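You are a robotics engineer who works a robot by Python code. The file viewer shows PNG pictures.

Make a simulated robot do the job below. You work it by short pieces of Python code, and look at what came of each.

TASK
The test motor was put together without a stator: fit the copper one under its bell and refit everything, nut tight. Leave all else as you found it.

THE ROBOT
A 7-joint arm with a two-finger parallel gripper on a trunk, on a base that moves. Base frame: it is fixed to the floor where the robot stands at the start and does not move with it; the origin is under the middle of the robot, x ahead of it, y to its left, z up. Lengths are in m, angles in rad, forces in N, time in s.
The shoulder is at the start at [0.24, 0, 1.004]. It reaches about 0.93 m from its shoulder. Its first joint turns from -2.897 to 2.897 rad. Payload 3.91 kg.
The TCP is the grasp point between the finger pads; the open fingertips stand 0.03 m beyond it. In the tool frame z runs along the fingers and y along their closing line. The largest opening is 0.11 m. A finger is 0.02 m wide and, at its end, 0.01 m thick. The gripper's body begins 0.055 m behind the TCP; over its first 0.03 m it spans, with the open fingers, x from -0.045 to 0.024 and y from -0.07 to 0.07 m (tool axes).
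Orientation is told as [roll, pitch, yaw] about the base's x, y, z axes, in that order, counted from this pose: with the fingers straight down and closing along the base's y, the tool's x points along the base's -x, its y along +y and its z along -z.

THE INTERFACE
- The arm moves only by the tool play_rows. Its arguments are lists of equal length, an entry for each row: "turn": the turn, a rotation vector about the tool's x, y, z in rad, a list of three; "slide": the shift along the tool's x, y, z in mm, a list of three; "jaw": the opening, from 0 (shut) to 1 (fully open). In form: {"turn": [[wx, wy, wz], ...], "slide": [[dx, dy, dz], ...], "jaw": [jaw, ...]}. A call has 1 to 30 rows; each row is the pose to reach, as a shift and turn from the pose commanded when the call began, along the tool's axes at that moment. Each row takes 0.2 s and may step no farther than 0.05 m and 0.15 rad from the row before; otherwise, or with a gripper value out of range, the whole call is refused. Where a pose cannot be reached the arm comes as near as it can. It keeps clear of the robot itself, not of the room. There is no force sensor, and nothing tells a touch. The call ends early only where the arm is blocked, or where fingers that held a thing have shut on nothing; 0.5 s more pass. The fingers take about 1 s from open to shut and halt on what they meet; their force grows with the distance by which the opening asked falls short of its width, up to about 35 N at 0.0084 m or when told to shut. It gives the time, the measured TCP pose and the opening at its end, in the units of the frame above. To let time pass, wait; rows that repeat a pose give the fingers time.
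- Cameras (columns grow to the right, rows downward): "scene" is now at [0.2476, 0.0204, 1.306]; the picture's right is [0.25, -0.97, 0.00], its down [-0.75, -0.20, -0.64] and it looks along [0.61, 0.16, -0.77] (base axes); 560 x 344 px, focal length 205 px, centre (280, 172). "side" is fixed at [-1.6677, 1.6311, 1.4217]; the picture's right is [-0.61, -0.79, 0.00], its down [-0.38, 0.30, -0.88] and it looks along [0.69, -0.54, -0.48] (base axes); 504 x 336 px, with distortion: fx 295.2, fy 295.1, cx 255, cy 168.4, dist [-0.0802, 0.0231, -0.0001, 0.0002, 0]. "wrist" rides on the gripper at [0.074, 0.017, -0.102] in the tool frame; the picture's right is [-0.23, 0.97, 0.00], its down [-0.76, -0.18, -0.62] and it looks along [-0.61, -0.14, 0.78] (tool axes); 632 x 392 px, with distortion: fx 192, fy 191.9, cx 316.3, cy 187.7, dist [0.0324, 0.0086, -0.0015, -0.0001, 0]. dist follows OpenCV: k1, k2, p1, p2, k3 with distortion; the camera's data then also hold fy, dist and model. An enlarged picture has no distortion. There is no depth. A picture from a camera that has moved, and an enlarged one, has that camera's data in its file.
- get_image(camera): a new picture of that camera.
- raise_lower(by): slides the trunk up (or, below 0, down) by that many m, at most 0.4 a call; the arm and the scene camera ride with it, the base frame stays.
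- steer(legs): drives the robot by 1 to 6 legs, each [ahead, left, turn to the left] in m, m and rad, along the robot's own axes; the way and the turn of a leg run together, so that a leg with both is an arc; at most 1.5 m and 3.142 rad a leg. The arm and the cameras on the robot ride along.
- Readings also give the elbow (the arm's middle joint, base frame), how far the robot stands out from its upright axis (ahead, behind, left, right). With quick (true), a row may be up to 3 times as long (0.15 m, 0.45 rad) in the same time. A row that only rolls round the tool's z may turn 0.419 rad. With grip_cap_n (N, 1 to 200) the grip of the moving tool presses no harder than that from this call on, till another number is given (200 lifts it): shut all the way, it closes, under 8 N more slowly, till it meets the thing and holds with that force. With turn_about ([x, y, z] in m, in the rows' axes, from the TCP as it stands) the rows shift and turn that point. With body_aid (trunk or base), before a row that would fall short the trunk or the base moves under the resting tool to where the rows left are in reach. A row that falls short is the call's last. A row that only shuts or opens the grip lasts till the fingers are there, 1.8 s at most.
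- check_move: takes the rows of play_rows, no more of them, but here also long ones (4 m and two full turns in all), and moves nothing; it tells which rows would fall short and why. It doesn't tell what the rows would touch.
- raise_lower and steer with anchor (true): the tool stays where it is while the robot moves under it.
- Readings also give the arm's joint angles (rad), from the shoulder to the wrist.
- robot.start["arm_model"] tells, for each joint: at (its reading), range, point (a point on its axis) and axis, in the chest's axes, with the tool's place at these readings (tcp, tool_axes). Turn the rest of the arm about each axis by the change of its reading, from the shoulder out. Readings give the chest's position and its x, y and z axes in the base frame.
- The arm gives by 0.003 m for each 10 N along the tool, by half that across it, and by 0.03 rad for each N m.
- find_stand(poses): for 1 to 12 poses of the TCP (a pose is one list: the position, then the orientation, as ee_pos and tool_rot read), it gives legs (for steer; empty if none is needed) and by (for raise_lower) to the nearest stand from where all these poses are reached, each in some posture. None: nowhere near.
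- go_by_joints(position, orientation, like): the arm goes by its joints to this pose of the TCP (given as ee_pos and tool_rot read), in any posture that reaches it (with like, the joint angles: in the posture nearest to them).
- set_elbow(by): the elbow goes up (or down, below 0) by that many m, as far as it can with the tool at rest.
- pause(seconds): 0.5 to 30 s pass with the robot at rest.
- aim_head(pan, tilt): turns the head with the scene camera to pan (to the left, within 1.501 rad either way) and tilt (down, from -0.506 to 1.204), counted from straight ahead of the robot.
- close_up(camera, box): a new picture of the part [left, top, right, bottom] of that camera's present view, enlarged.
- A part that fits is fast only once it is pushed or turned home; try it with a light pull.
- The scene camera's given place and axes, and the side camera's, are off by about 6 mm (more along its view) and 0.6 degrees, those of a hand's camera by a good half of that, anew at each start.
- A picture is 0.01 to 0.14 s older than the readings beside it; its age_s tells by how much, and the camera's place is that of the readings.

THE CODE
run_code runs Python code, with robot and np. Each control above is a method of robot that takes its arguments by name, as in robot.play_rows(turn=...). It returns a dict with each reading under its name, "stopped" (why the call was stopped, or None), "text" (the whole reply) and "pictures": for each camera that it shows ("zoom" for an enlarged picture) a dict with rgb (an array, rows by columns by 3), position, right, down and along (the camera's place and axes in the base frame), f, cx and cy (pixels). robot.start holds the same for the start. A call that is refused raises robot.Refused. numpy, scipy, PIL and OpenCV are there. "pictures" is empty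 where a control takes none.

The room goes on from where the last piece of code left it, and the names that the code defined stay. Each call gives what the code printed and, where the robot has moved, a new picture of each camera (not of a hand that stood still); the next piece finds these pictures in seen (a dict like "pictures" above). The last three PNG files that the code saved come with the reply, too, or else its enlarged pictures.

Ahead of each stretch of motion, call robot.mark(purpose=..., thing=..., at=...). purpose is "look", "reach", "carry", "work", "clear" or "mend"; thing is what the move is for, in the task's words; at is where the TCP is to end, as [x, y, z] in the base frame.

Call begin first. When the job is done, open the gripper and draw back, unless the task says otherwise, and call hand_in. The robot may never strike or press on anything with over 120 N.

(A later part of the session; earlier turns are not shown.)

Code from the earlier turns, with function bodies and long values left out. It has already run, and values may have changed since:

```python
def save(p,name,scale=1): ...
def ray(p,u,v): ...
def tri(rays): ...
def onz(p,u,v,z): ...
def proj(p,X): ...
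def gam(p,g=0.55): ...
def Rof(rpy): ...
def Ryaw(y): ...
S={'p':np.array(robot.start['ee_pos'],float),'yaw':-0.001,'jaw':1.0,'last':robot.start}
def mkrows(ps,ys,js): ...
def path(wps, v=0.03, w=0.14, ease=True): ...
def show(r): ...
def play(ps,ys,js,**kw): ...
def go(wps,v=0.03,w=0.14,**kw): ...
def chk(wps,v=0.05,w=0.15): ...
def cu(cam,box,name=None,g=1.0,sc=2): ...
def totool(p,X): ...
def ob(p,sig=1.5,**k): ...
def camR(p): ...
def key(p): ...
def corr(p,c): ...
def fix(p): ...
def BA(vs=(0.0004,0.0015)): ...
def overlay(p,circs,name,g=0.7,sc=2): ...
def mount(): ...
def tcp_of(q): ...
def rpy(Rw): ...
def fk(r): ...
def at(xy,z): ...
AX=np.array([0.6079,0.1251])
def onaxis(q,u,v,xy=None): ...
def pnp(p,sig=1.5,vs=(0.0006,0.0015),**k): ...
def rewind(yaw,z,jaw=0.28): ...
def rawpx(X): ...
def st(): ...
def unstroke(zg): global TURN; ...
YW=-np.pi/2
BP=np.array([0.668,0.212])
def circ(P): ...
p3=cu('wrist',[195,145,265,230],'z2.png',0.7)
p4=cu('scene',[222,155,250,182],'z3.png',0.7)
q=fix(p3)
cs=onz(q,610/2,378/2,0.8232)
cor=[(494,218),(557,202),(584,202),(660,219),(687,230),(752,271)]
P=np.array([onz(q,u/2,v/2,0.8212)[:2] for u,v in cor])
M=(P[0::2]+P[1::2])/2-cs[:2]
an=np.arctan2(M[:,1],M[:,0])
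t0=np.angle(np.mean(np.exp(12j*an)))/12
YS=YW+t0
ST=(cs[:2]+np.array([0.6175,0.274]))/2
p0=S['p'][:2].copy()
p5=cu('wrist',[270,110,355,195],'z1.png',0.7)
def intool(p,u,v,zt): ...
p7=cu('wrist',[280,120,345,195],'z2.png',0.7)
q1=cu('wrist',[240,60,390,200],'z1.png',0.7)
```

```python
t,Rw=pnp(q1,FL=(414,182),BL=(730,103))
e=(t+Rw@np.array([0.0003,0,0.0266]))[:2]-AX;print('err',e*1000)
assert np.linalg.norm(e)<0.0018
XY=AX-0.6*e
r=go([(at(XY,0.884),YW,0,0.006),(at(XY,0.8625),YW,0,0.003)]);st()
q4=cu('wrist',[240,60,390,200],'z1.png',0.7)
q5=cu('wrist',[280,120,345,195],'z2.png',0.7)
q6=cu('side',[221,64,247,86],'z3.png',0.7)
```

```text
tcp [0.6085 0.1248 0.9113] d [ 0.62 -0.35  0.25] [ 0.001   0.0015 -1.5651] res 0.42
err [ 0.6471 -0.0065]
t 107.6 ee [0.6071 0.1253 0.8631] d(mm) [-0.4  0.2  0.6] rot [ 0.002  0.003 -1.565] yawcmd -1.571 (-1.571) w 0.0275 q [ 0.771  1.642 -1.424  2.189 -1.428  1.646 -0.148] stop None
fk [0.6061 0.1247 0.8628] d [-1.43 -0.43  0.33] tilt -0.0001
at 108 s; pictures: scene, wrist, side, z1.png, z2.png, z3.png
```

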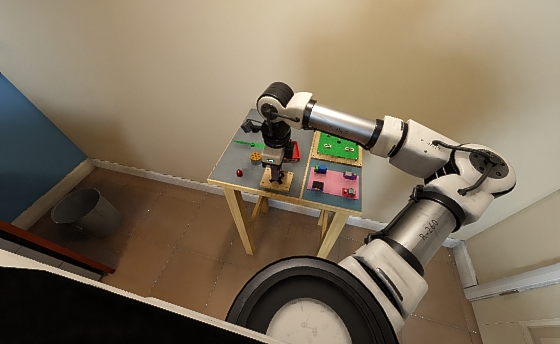

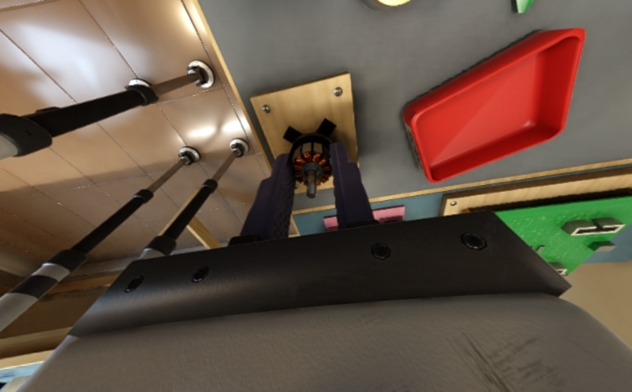

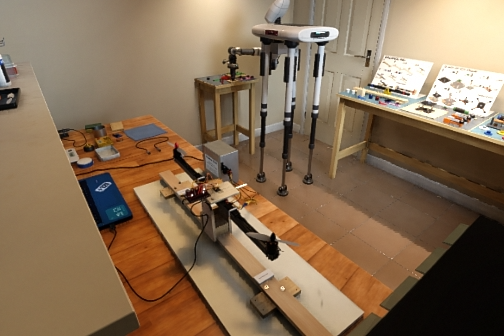

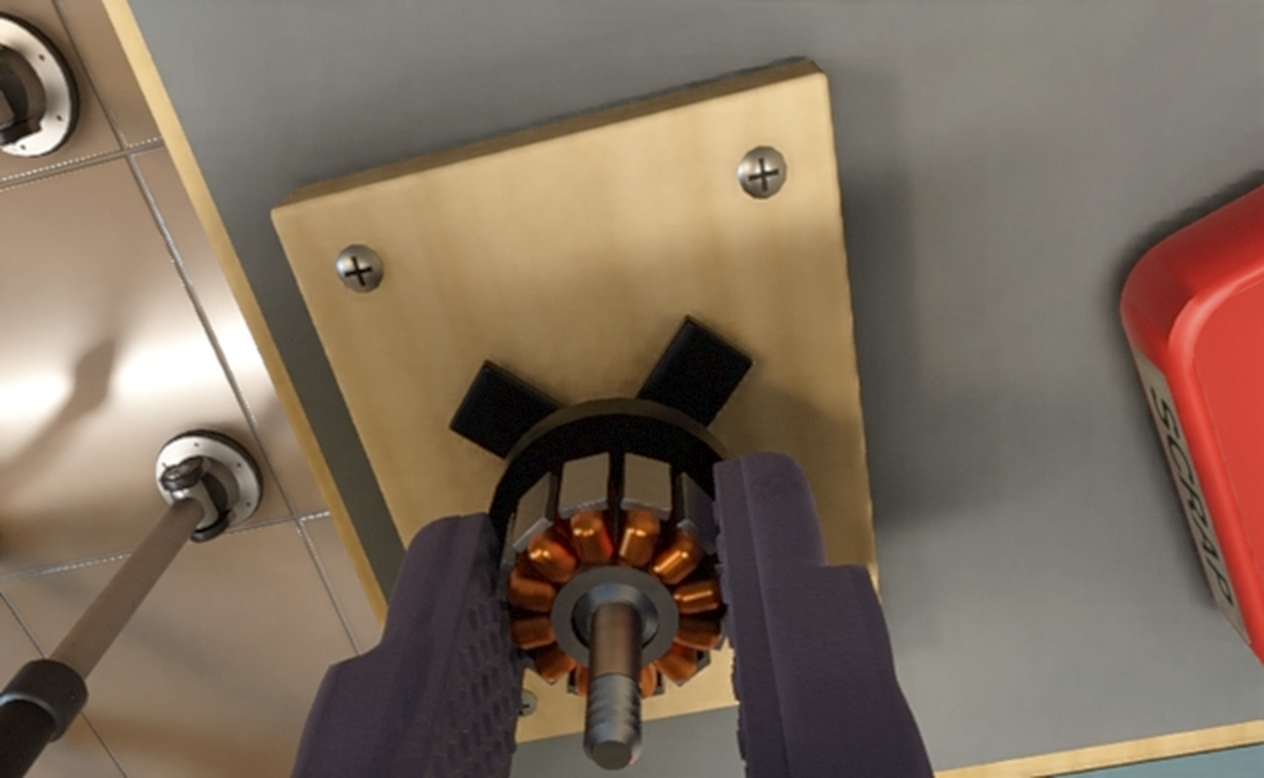

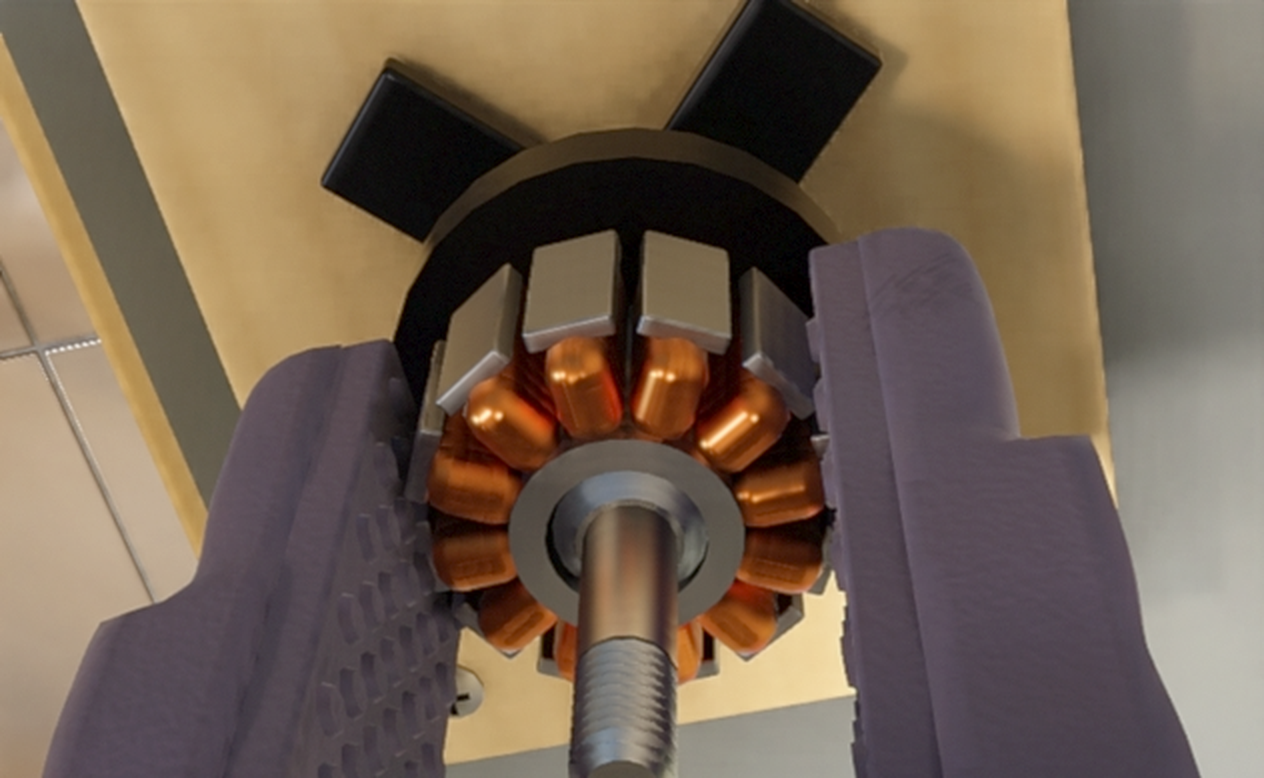

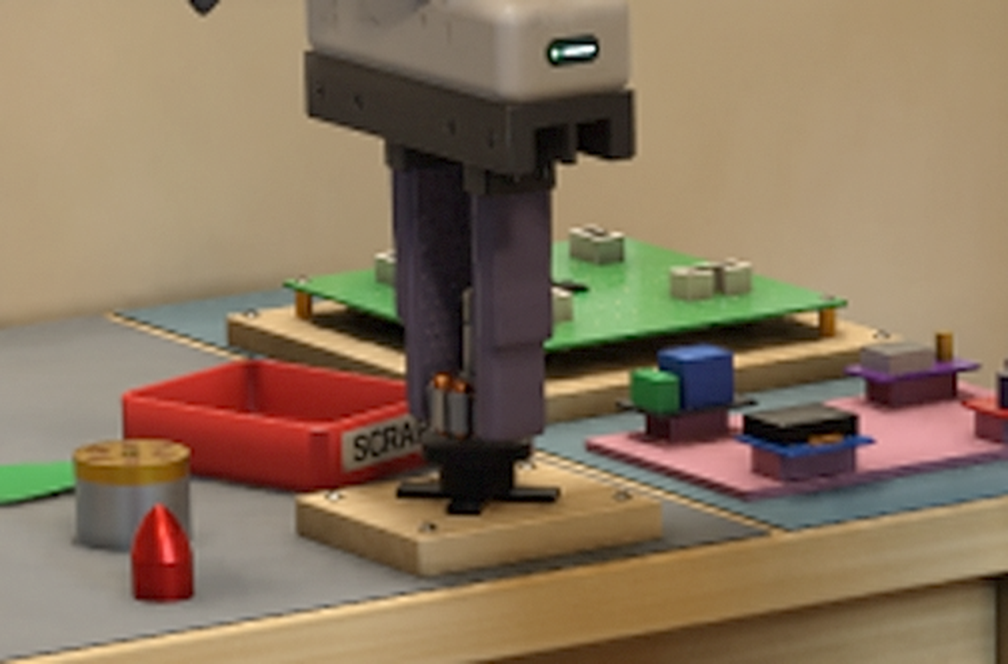

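```python
t,Rw=pnp(q4,FL=(359,269),BL=(763,173),SH=(612,754))
q=fix(q5)
for z in (0.834,0.8345,0.835,0.8355):
    print(z,circ([onz(fix(q1),u/2,v/2,z) for u,v in ((516,392),(722,380),(619,291),(540,325),(697,322),(535,448),(700,452))]))
robot.mark(purpose='work',thing='copper stator',at=at(AX,0.861))
r=go([(at(XY,0.8565),YW,0,0.002)]);st()
q7=cu('wrist',[240,60,390,200],'z1.png',0.7)
q8=cu('wrist',[280,120,345,195],'z2.png',0.7)
```

```text
tcp [0.6077 0.125  0.8633] d [ 0.14 -0.12  0.79] [-0.0005  0.0002 -1.565 ] res 1.64
0.834 (array([0.6079, 0.1249]), np.float64(0.01734926237932958))
0.8345 (array([0.6079, 0.1251]), np.float64(0.017299987139845756))
0.835 (array([0.608 , 0.1253]), np.float64(0.017250711900347902))
0.8355 (array([0.6081, 0.1255]), np.float64(0.017201436660860096))
t 108.4 ee [0.607  0.1248 0.8619] d(mm) [-0.5 -0.3  5.4] rot [ 0.003  0.003 -1.565] yawcmd -1.571 (-1.571) w 0.0275 q [ 0.771  1.641 -1.428  2.189 -1.433  1.642 -0.148] stop None
fk [0.6066 0.124  0.8617] d [-0.93 -1.15  5.22] tilt 0.0008
at 108 s; pictures: scene, wrist, side, z1.png, z2.png
```

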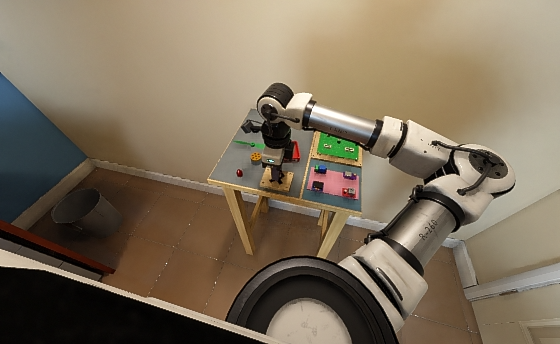

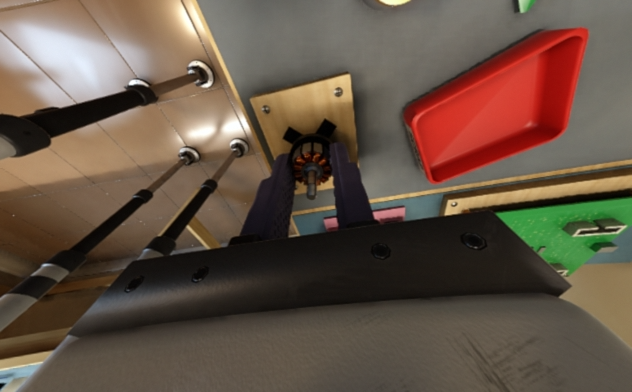

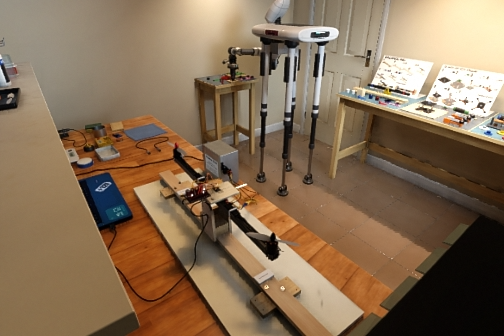

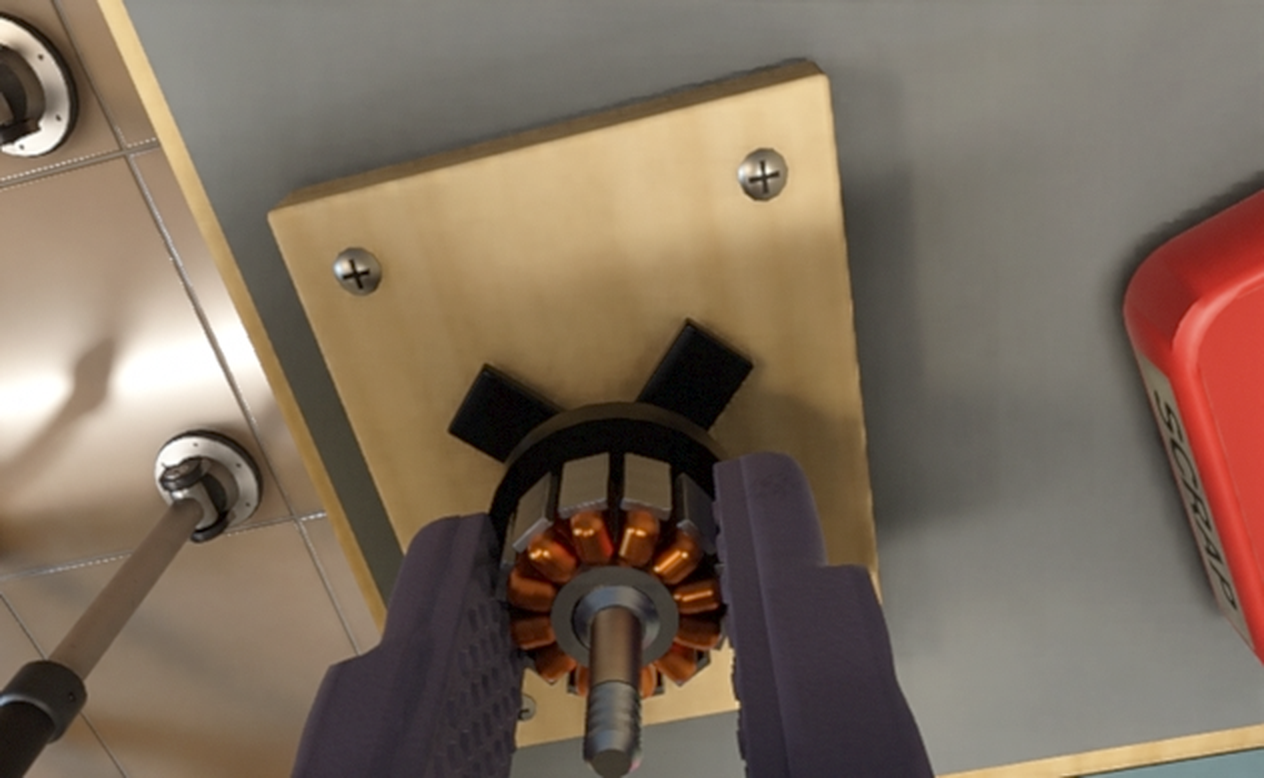

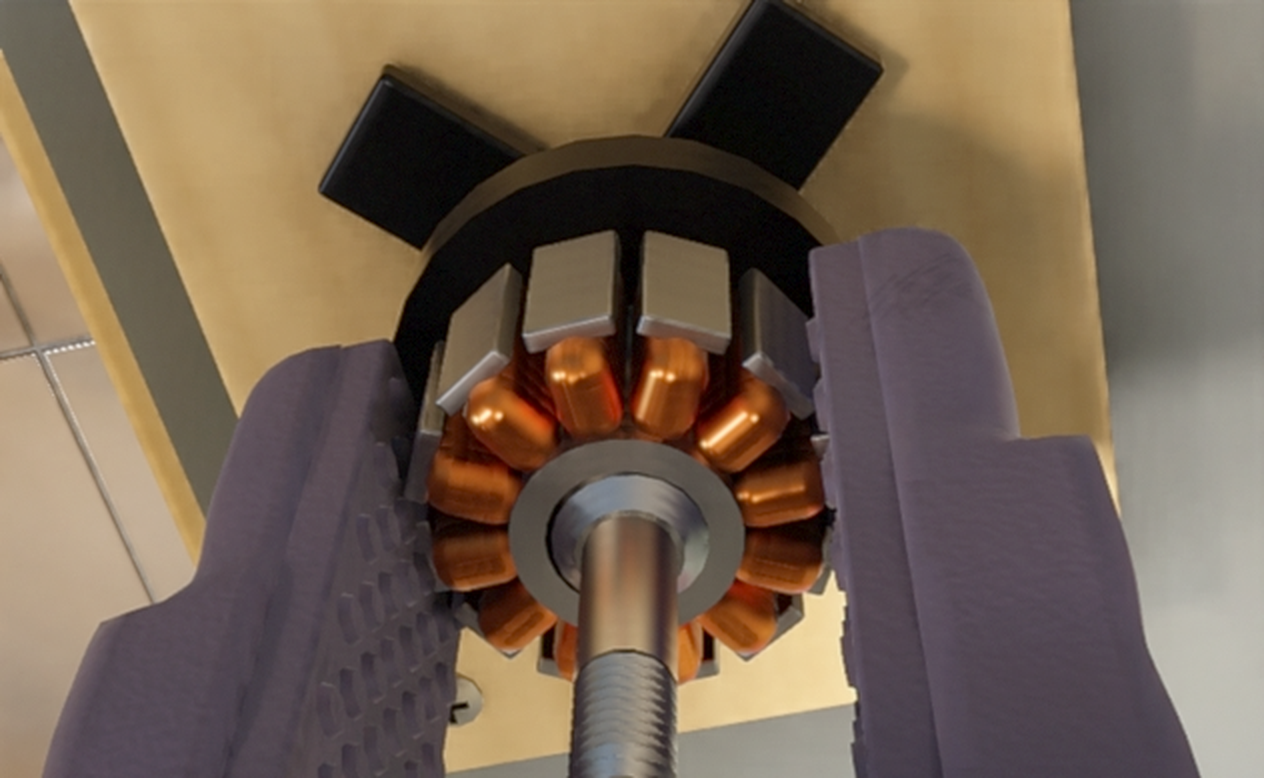

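```python
t,Rw=pnp(q7,FL=(357,273),BL=(764,176),SH=(611,763))
r=go([(at(XY,0.865),YW,0,0.003)]);st()
q9=cu('wrist',[280,120,345,195],'z2.png',0.7)
```

```text
tcp [0.6076 0.1248 0.8616] d [ 0.1  -0.27  5.12] [ 0.0011  0.0018 -1.5665] res 1.0
t 109.3 ee [0.6078 0.1258 0.8648] d(mm) [ 0.3  0.7 -0.2] rot [ 0.002  0.003 -1.565] yawcmd -1.571 (-1.571) w 0.0275 q [ 0.771  1.646 -1.419  2.187 -1.424  1.646 -0.148] stop None
fk [0.6064 0.1245 0.8658] d [-1.11 -0.59  0.8 ] tilt 0.0
at 109 s; pictures: scene, wrist, side, z2.png
```

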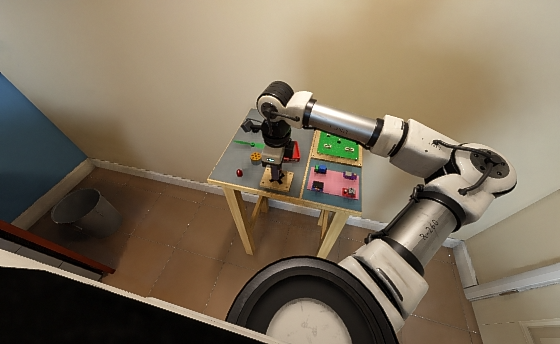

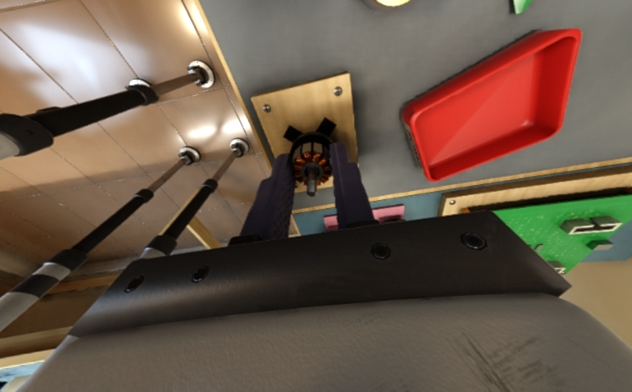

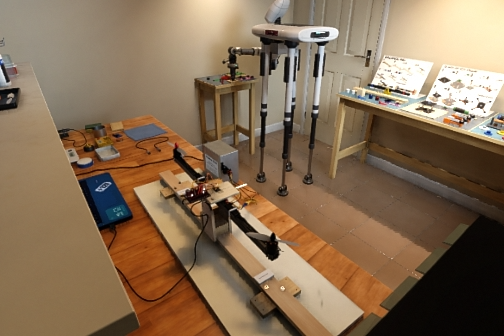

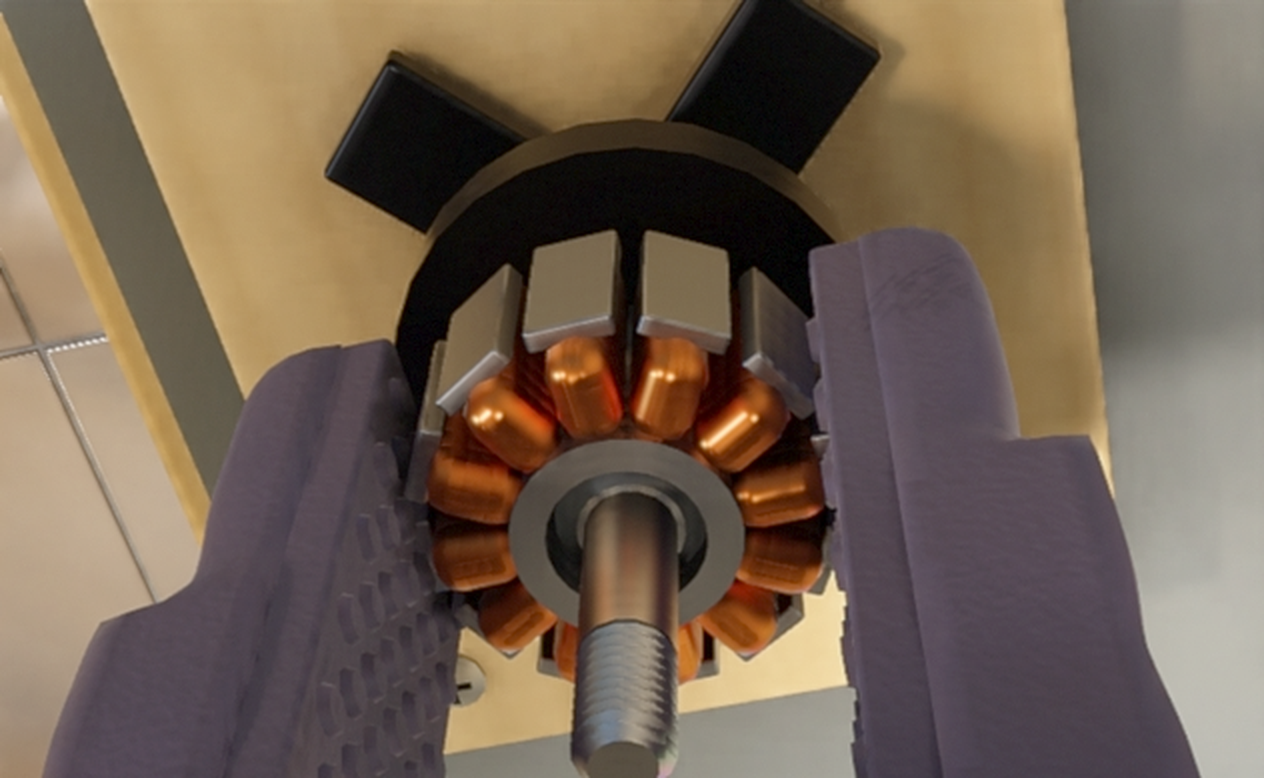

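```python
r=go([(at(XY,0.8525),YW,0,0.003)]);st()
q10=cu('wrist',[240,60,390,200],'z1.png',0.7)
q11=cu('wrist',[280,120,345,195],'z2.png',0.7)
q12=cu('side',[221,64,247,86],'z3.png',0.7)
```

```text
t 110.5 ee [0.6071 0.1244 0.8614] d(mm) [-0.4 -0.7  8.9] rot [ 0.003  0.001 -1.565] yawcmd -1.571 (-1.571) w 0.0275 q [ 0.771  1.642 -1.431  2.187 -1.433  1.641 -0.15 ] stop None
fk [0.607  0.1243 0.8616] d [-0.51 -0.84  9.15] tilt 0.0014
at 111 s; pictures: scene, wrist, side, z1.png, z2.png, z3.png
```

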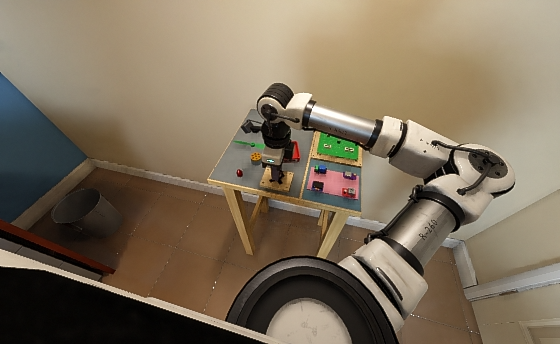

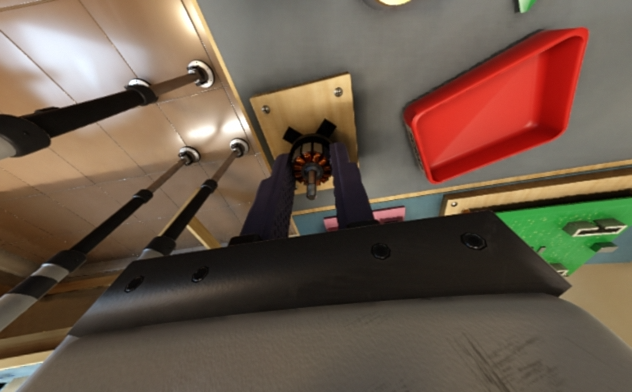

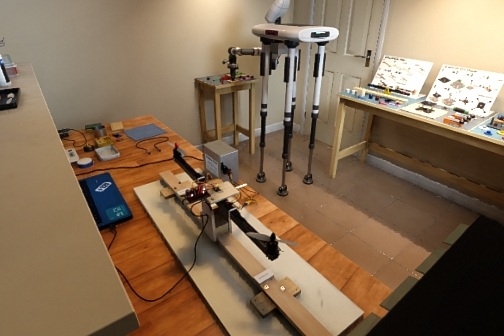

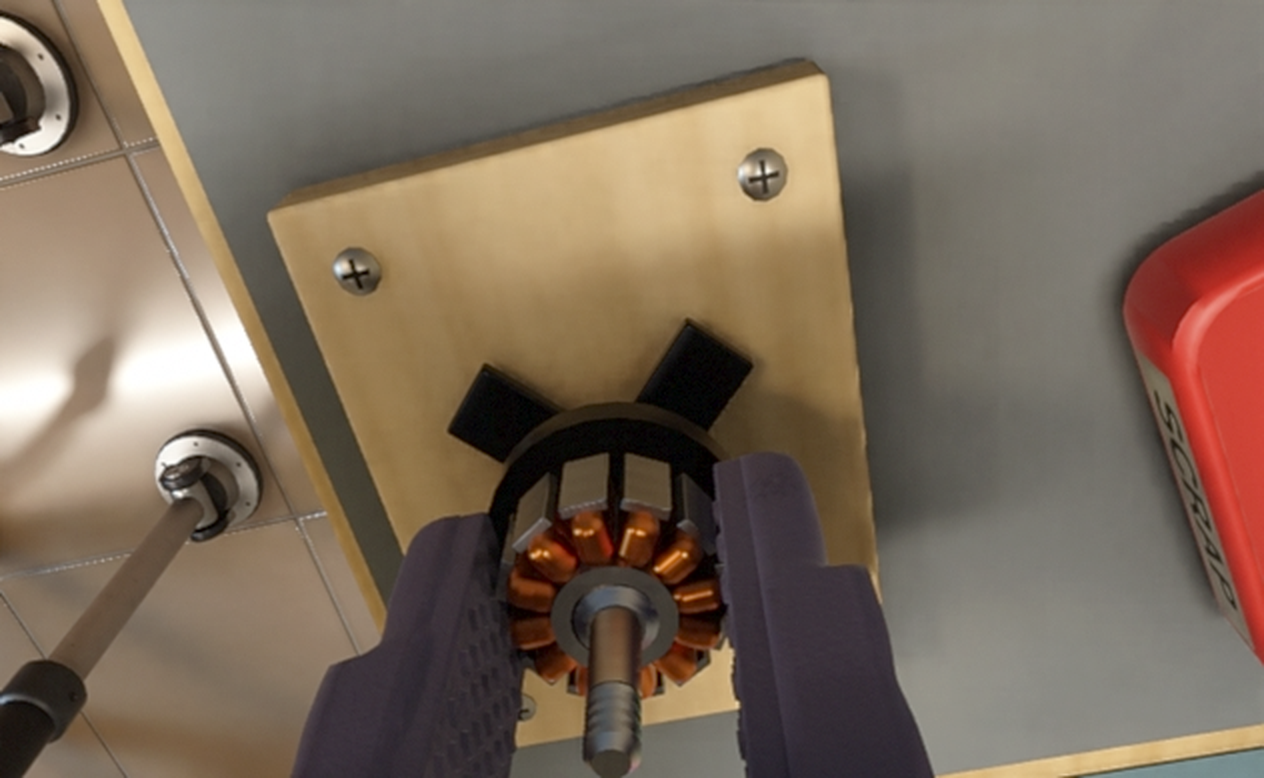

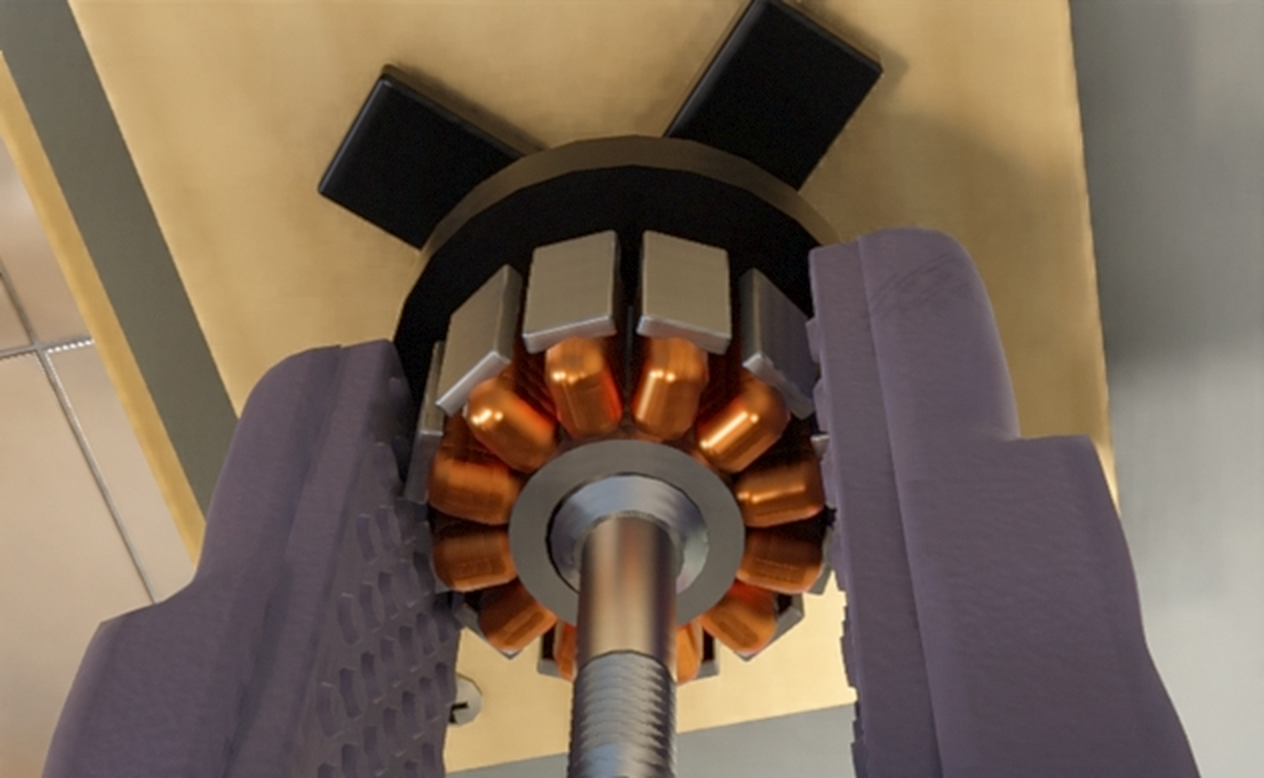

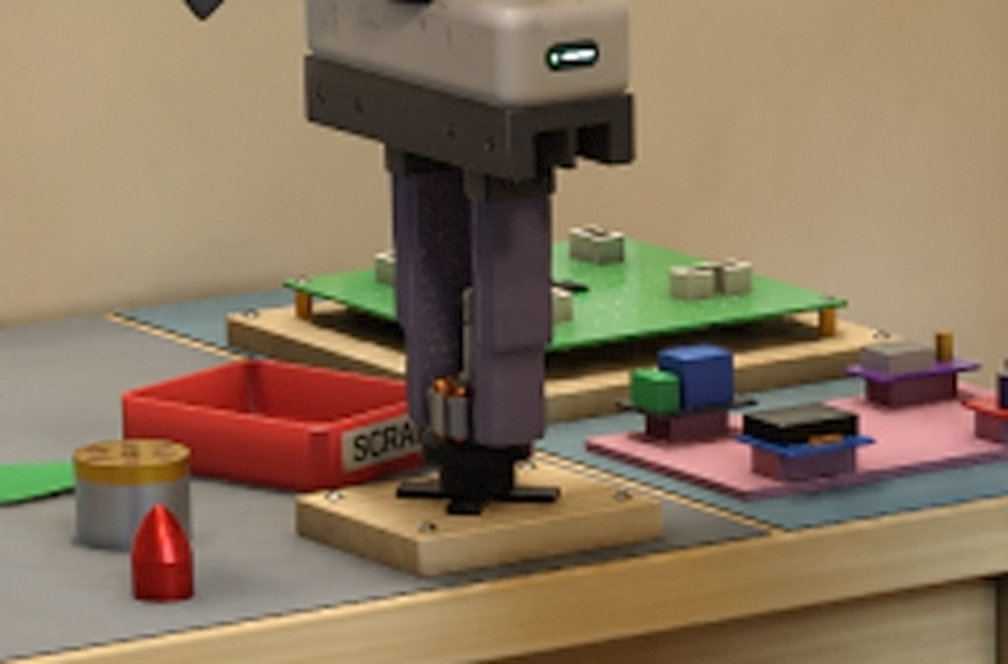

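```python
robot.mark(purpose='clear',thing='copper stator',at=at(AX,0.91))
r=play([np.array(at(XY,z)) for z in (0.8605,0.8615,0.8615)],[YW]*3,[0,0,0.40])
r=go([(at(AX,0.908),YW,0.46,0.016)])
robot.mark(purpose='reach',thing='bell',at=at(BP,0.835))
r=go([(at(AX+[0.01,0.014],0.915),YW,0.46,0.02),(at(BP-[0.006,0.009],0.90),YW,0.46),(at(BP,0.88),YW,0.46,0.02),(at(BP,0.865),YW,0.46,0.012)]);st()
t1=cu('wrist',[270,105,355,195],'z1.png',0.7)
t2=cu('scene',[262,156,294,190],'z2.png',0.6)
t3=cu('side',[221,68,247,86],'z3.png',0.6)
```

```text
t 111.6 ee [0.6071 0.1244 0.8614] d(mm) [-0.4 -0.7 -0.1] rot [ 0.003  0.001 -1.565] yawcmd -1.571 (-1.571) w 0.0445 q [ 0.771  1.644 -1.428  2.189 -1.429  1.641 -0.148] stop None
t 112.6 ee [0.6082 0.1254 0.9103] d(mm) [0.3 0.3 2.3] rot [ 0.003  0.003 -1.565] yawcmd -1.571 (-1.571) w 0.0503 q [ 0.768  1.703 -1.326  2.157 -1.326  1.695 -0.154] stop None
t 114.2 ee [0.6676 0.2143 0.8643] d(mm) [-0.4  2.3 -0.7] rot [-0.001  0.    -1.568] yawcmd -1.571 (-1.571) w 0.0503 q [ 0.482  1.67  -1.473  1.874 -1.447  1.635 -0.173] stop None
fk [0.6692 0.2121 0.8644] d [ 1.25  0.14 -0.55] tilt -0.0001
at 114 s; pictures: scene, wrist, side, z1.png, z2.png, z3.png
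```

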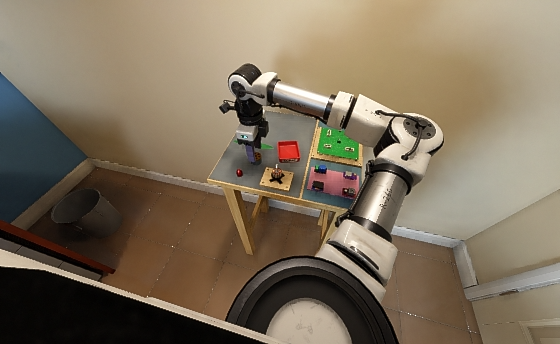

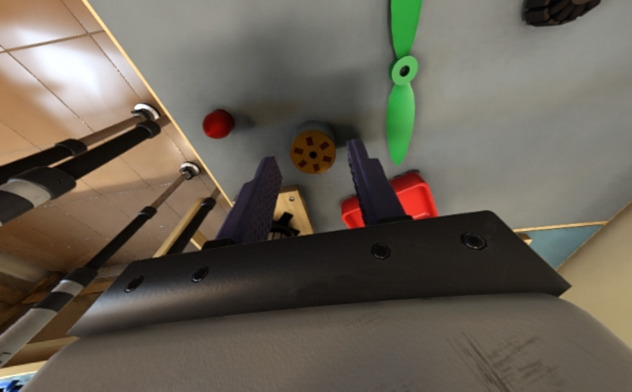

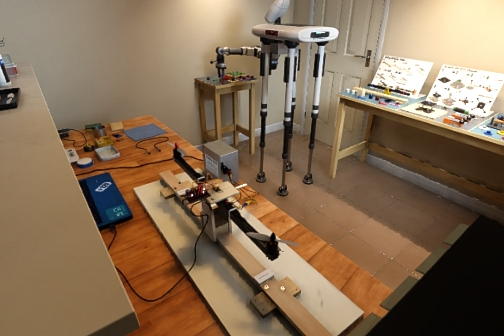

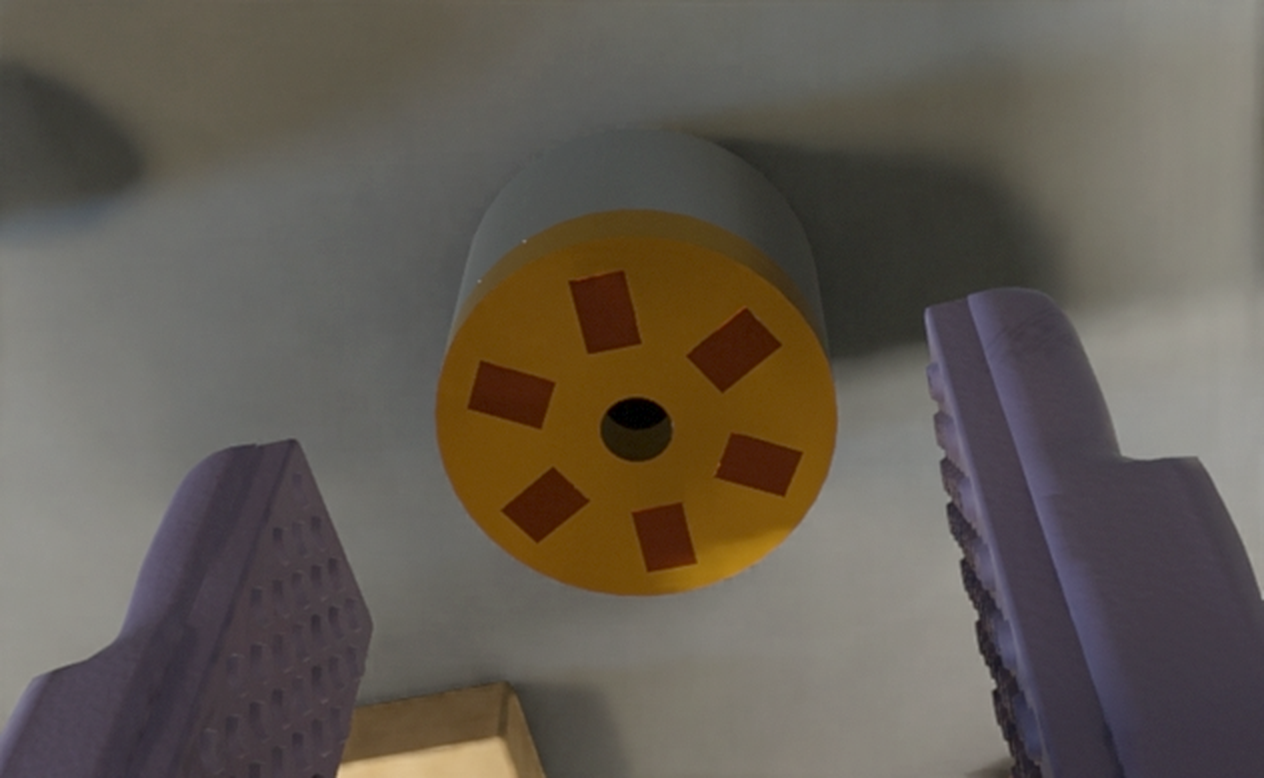

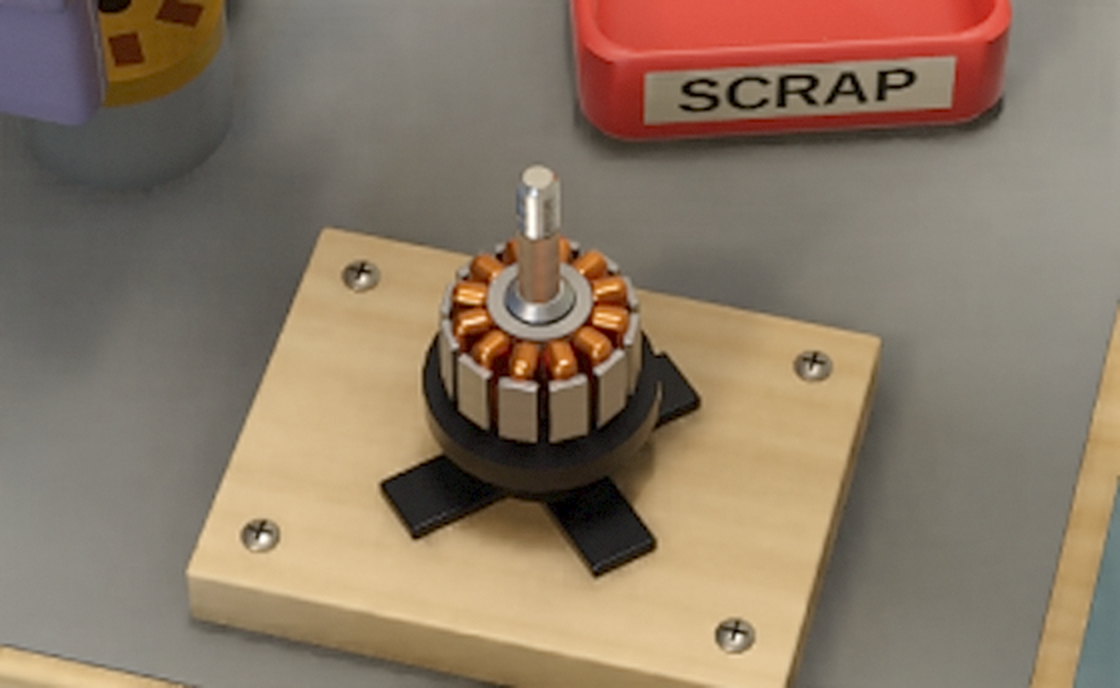

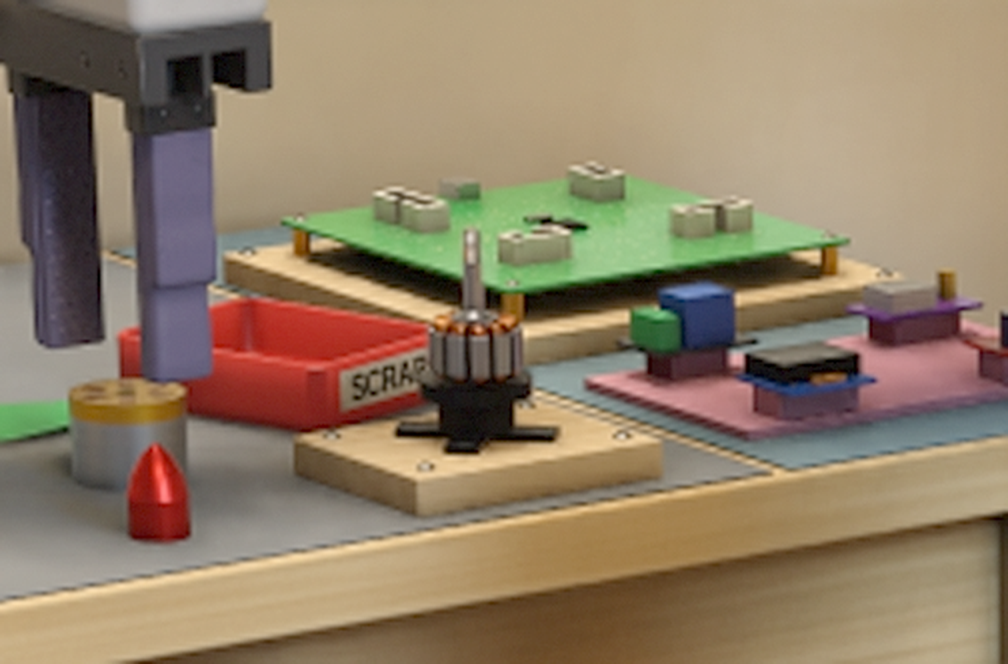

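```python
x=intool(t1,636,429,0.8645-0.831);print(x)
g=BP+0.6*(Ryaw(YW)@x)[:2]
r=go([(at(g,0.835),YW,0.44,0.01)]);st()
r=play([S['p']],[YW],[0.0]);zb=st()[2]
assert 0.033<r['width']<0.037
t4=cu('wrist',[240,60,390,200])
robot.mark(purpose='carry',thing='bell',at=at(AX,0.865))
r=go([(at(g,0.885),YW,0,0.02),(at(g-[0.01,0.014],0.918),YW,0),(at(AX+[0.007,0.010],0.925),YW,0),(at(AX,0.92),YW,0,0.012),(at(AX,0.912),YW,0,0.005)]);st()
t5=cu('wrist',[240,60,390,200],'z1.png',0.7)
t6=cu('wrist',[280,120,345,205],'z2.png',0.7)
t7=cu('side',[221,64,247,86],'z3.png',0.7)
```

```text
[-0.0005  0.0001  0.0335]
t 115.6 ee [0.668  0.2127 0.8361] d(mm) [-0.   1.   1.1] rot [-0.001  0.    -1.568] yawcmd -1.571 (-1.571) w 0.0477 q [ 0.485  1.635 -1.524  1.887 -1.494  1.597 -0.171] stop None
fk [0.6687 0.2117 0.8345] d [ 0.7   0.01 -0.48] tilt 0.0
t 116.6 ee [0.6679 0.2127 0.8359] d(mm) [-0.1  1.   0.9] rot [-0.003  0.    -1.568] yawcmd -1.571 (-1.571) w 0.0348 q [ 0.485  1.635 -1.524  1.887 -1.494  1.597 -0.171] stop None
fk [0.6687 0.2117 0.8345] d [ 0.7   0.01 -0.48] tilt 0.0
t 118.8 ee [0.6086 0.1256 0.9131] d(mm) [0.7 0.5 1.1] rot [-0.001  0.    -1.568] yawcmd -1.571 (-1.571) w 0.0348 q [ 0.763  1.703 -1.318  2.147 -1.319  1.709 -0.157] stop None
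fk [0.6075 0.123  0.9132] d [-0.36 -2.07  1.17] tilt 0.0
at 119 s; pictures: scene, wrist, side, z1.png, z2.png, z3.png
```

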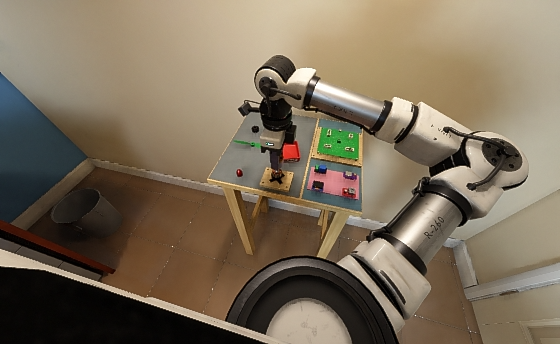

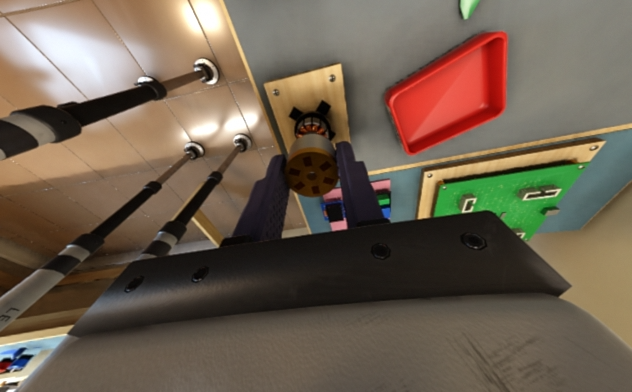

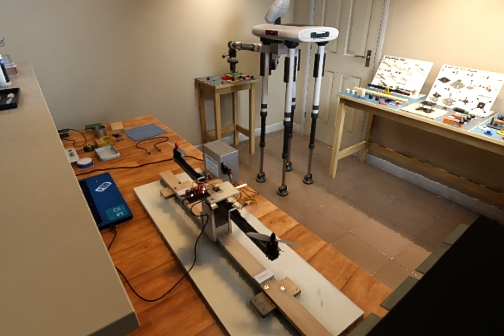

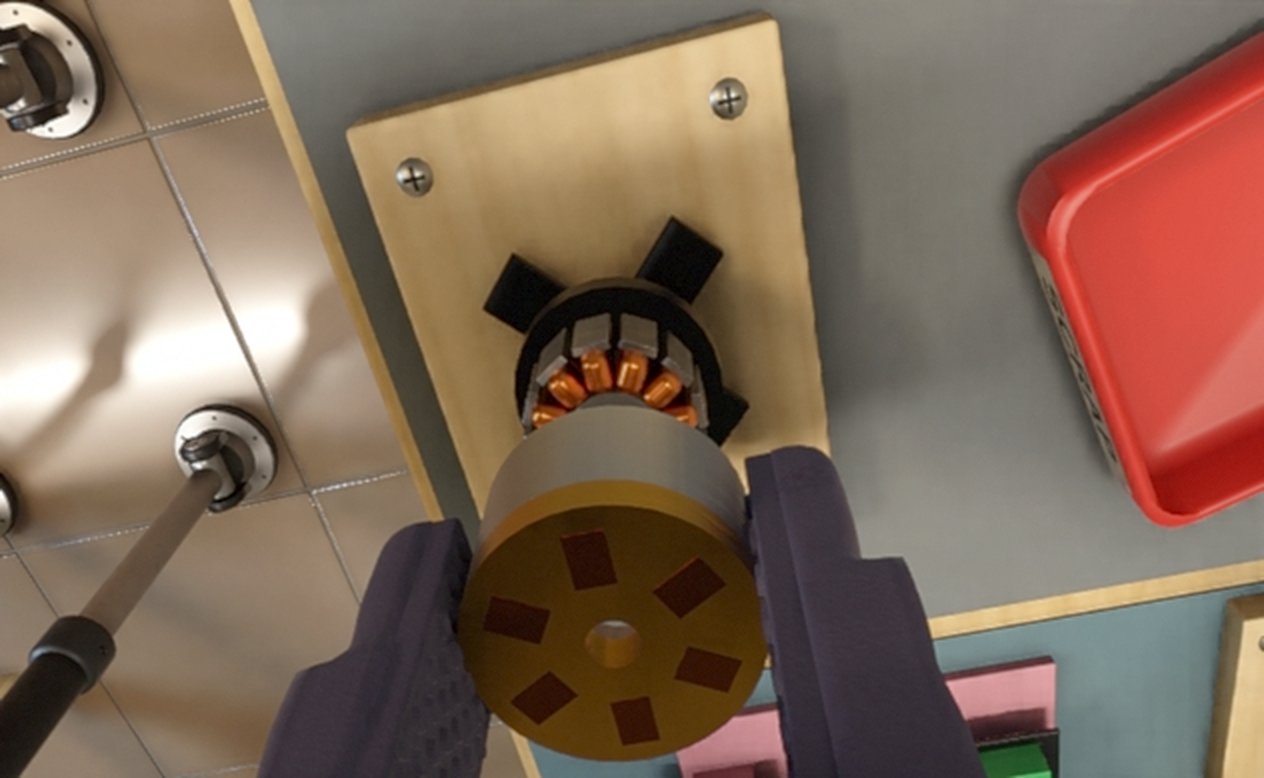

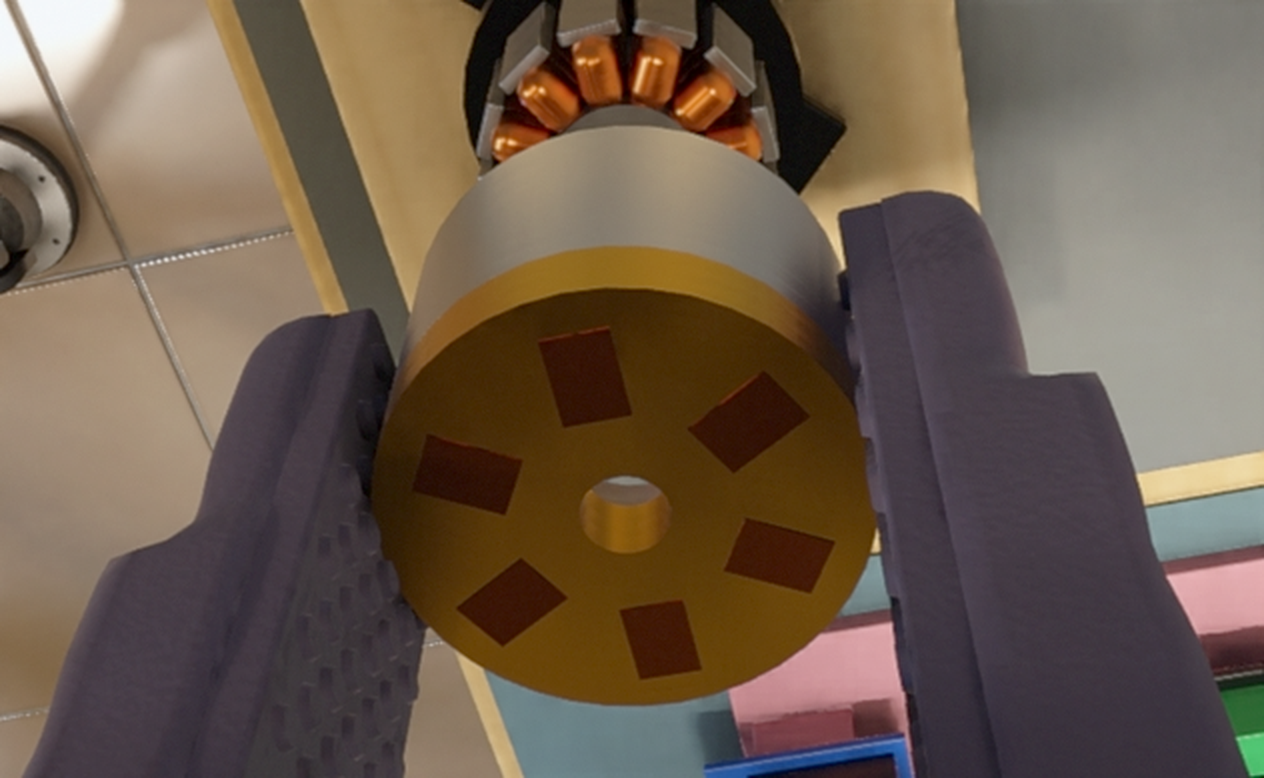

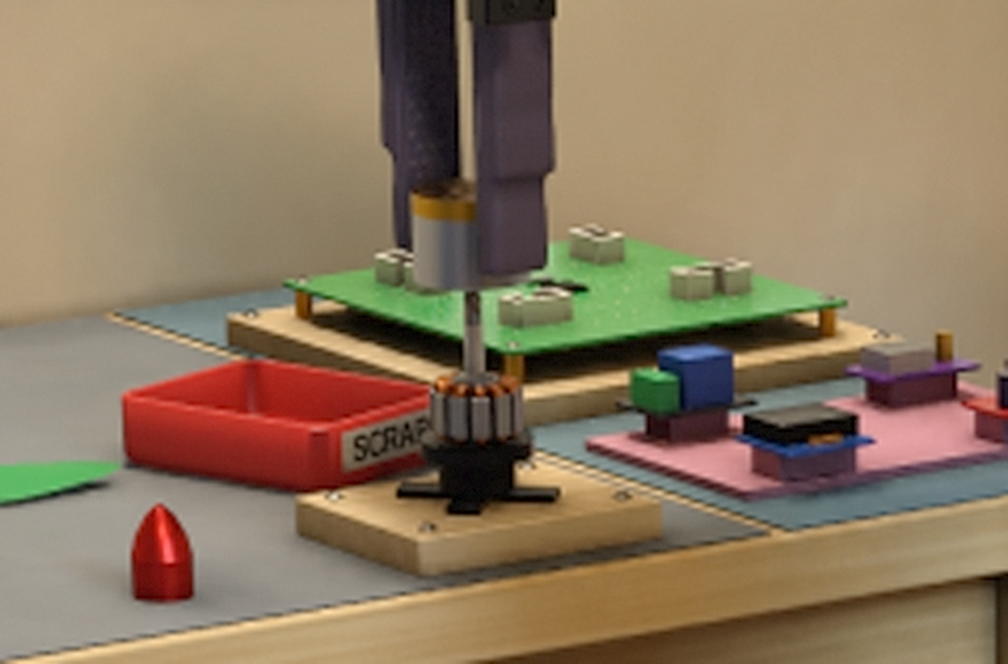

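```python
t,Rw=pnp(t5,FL=(414,178),BL=(728,99))
hb=intool(t6,625,514,0.0042);print(hb)
e=(t+Rw@hb)[:2]-AX;print('err',e*1000)
XY=AX-0.6*e
r=go([(at(XY,0.8905),YW,0,0.006)]);st()
t8=cu('wrist',[240,60,390,200],'z1.png',0.7)
t9=cu('wrist',[280,120,345,205],'z2.png',0.7)
```

```text
tcp [0.6088 0.1248 0.9128] d [ 0.92 -0.32  0.82] [-0.001  -0.0023 -1.566 ] res 0.77
[-0.0002 -0.0002  0.0042]
err [ 0.7482 -0.5007]
t 119.9 ee [0.6086 0.1268 0.8919] d(mm) [1.1 1.4 1.4] rot [-0.003  0.    -1.568] yawcmd -1.571 (-1.571) w 0.0348 q [ 0.763  1.679 -1.361  2.164 -1.361  1.682 -0.15 ] stop None
fk [0.6073 0.1247 0.8927] d [-0.12 -0.72  2.17] tilt -0.0001
at 120 s; pictures: scene, wrist, side, z1.png, z2.png
```

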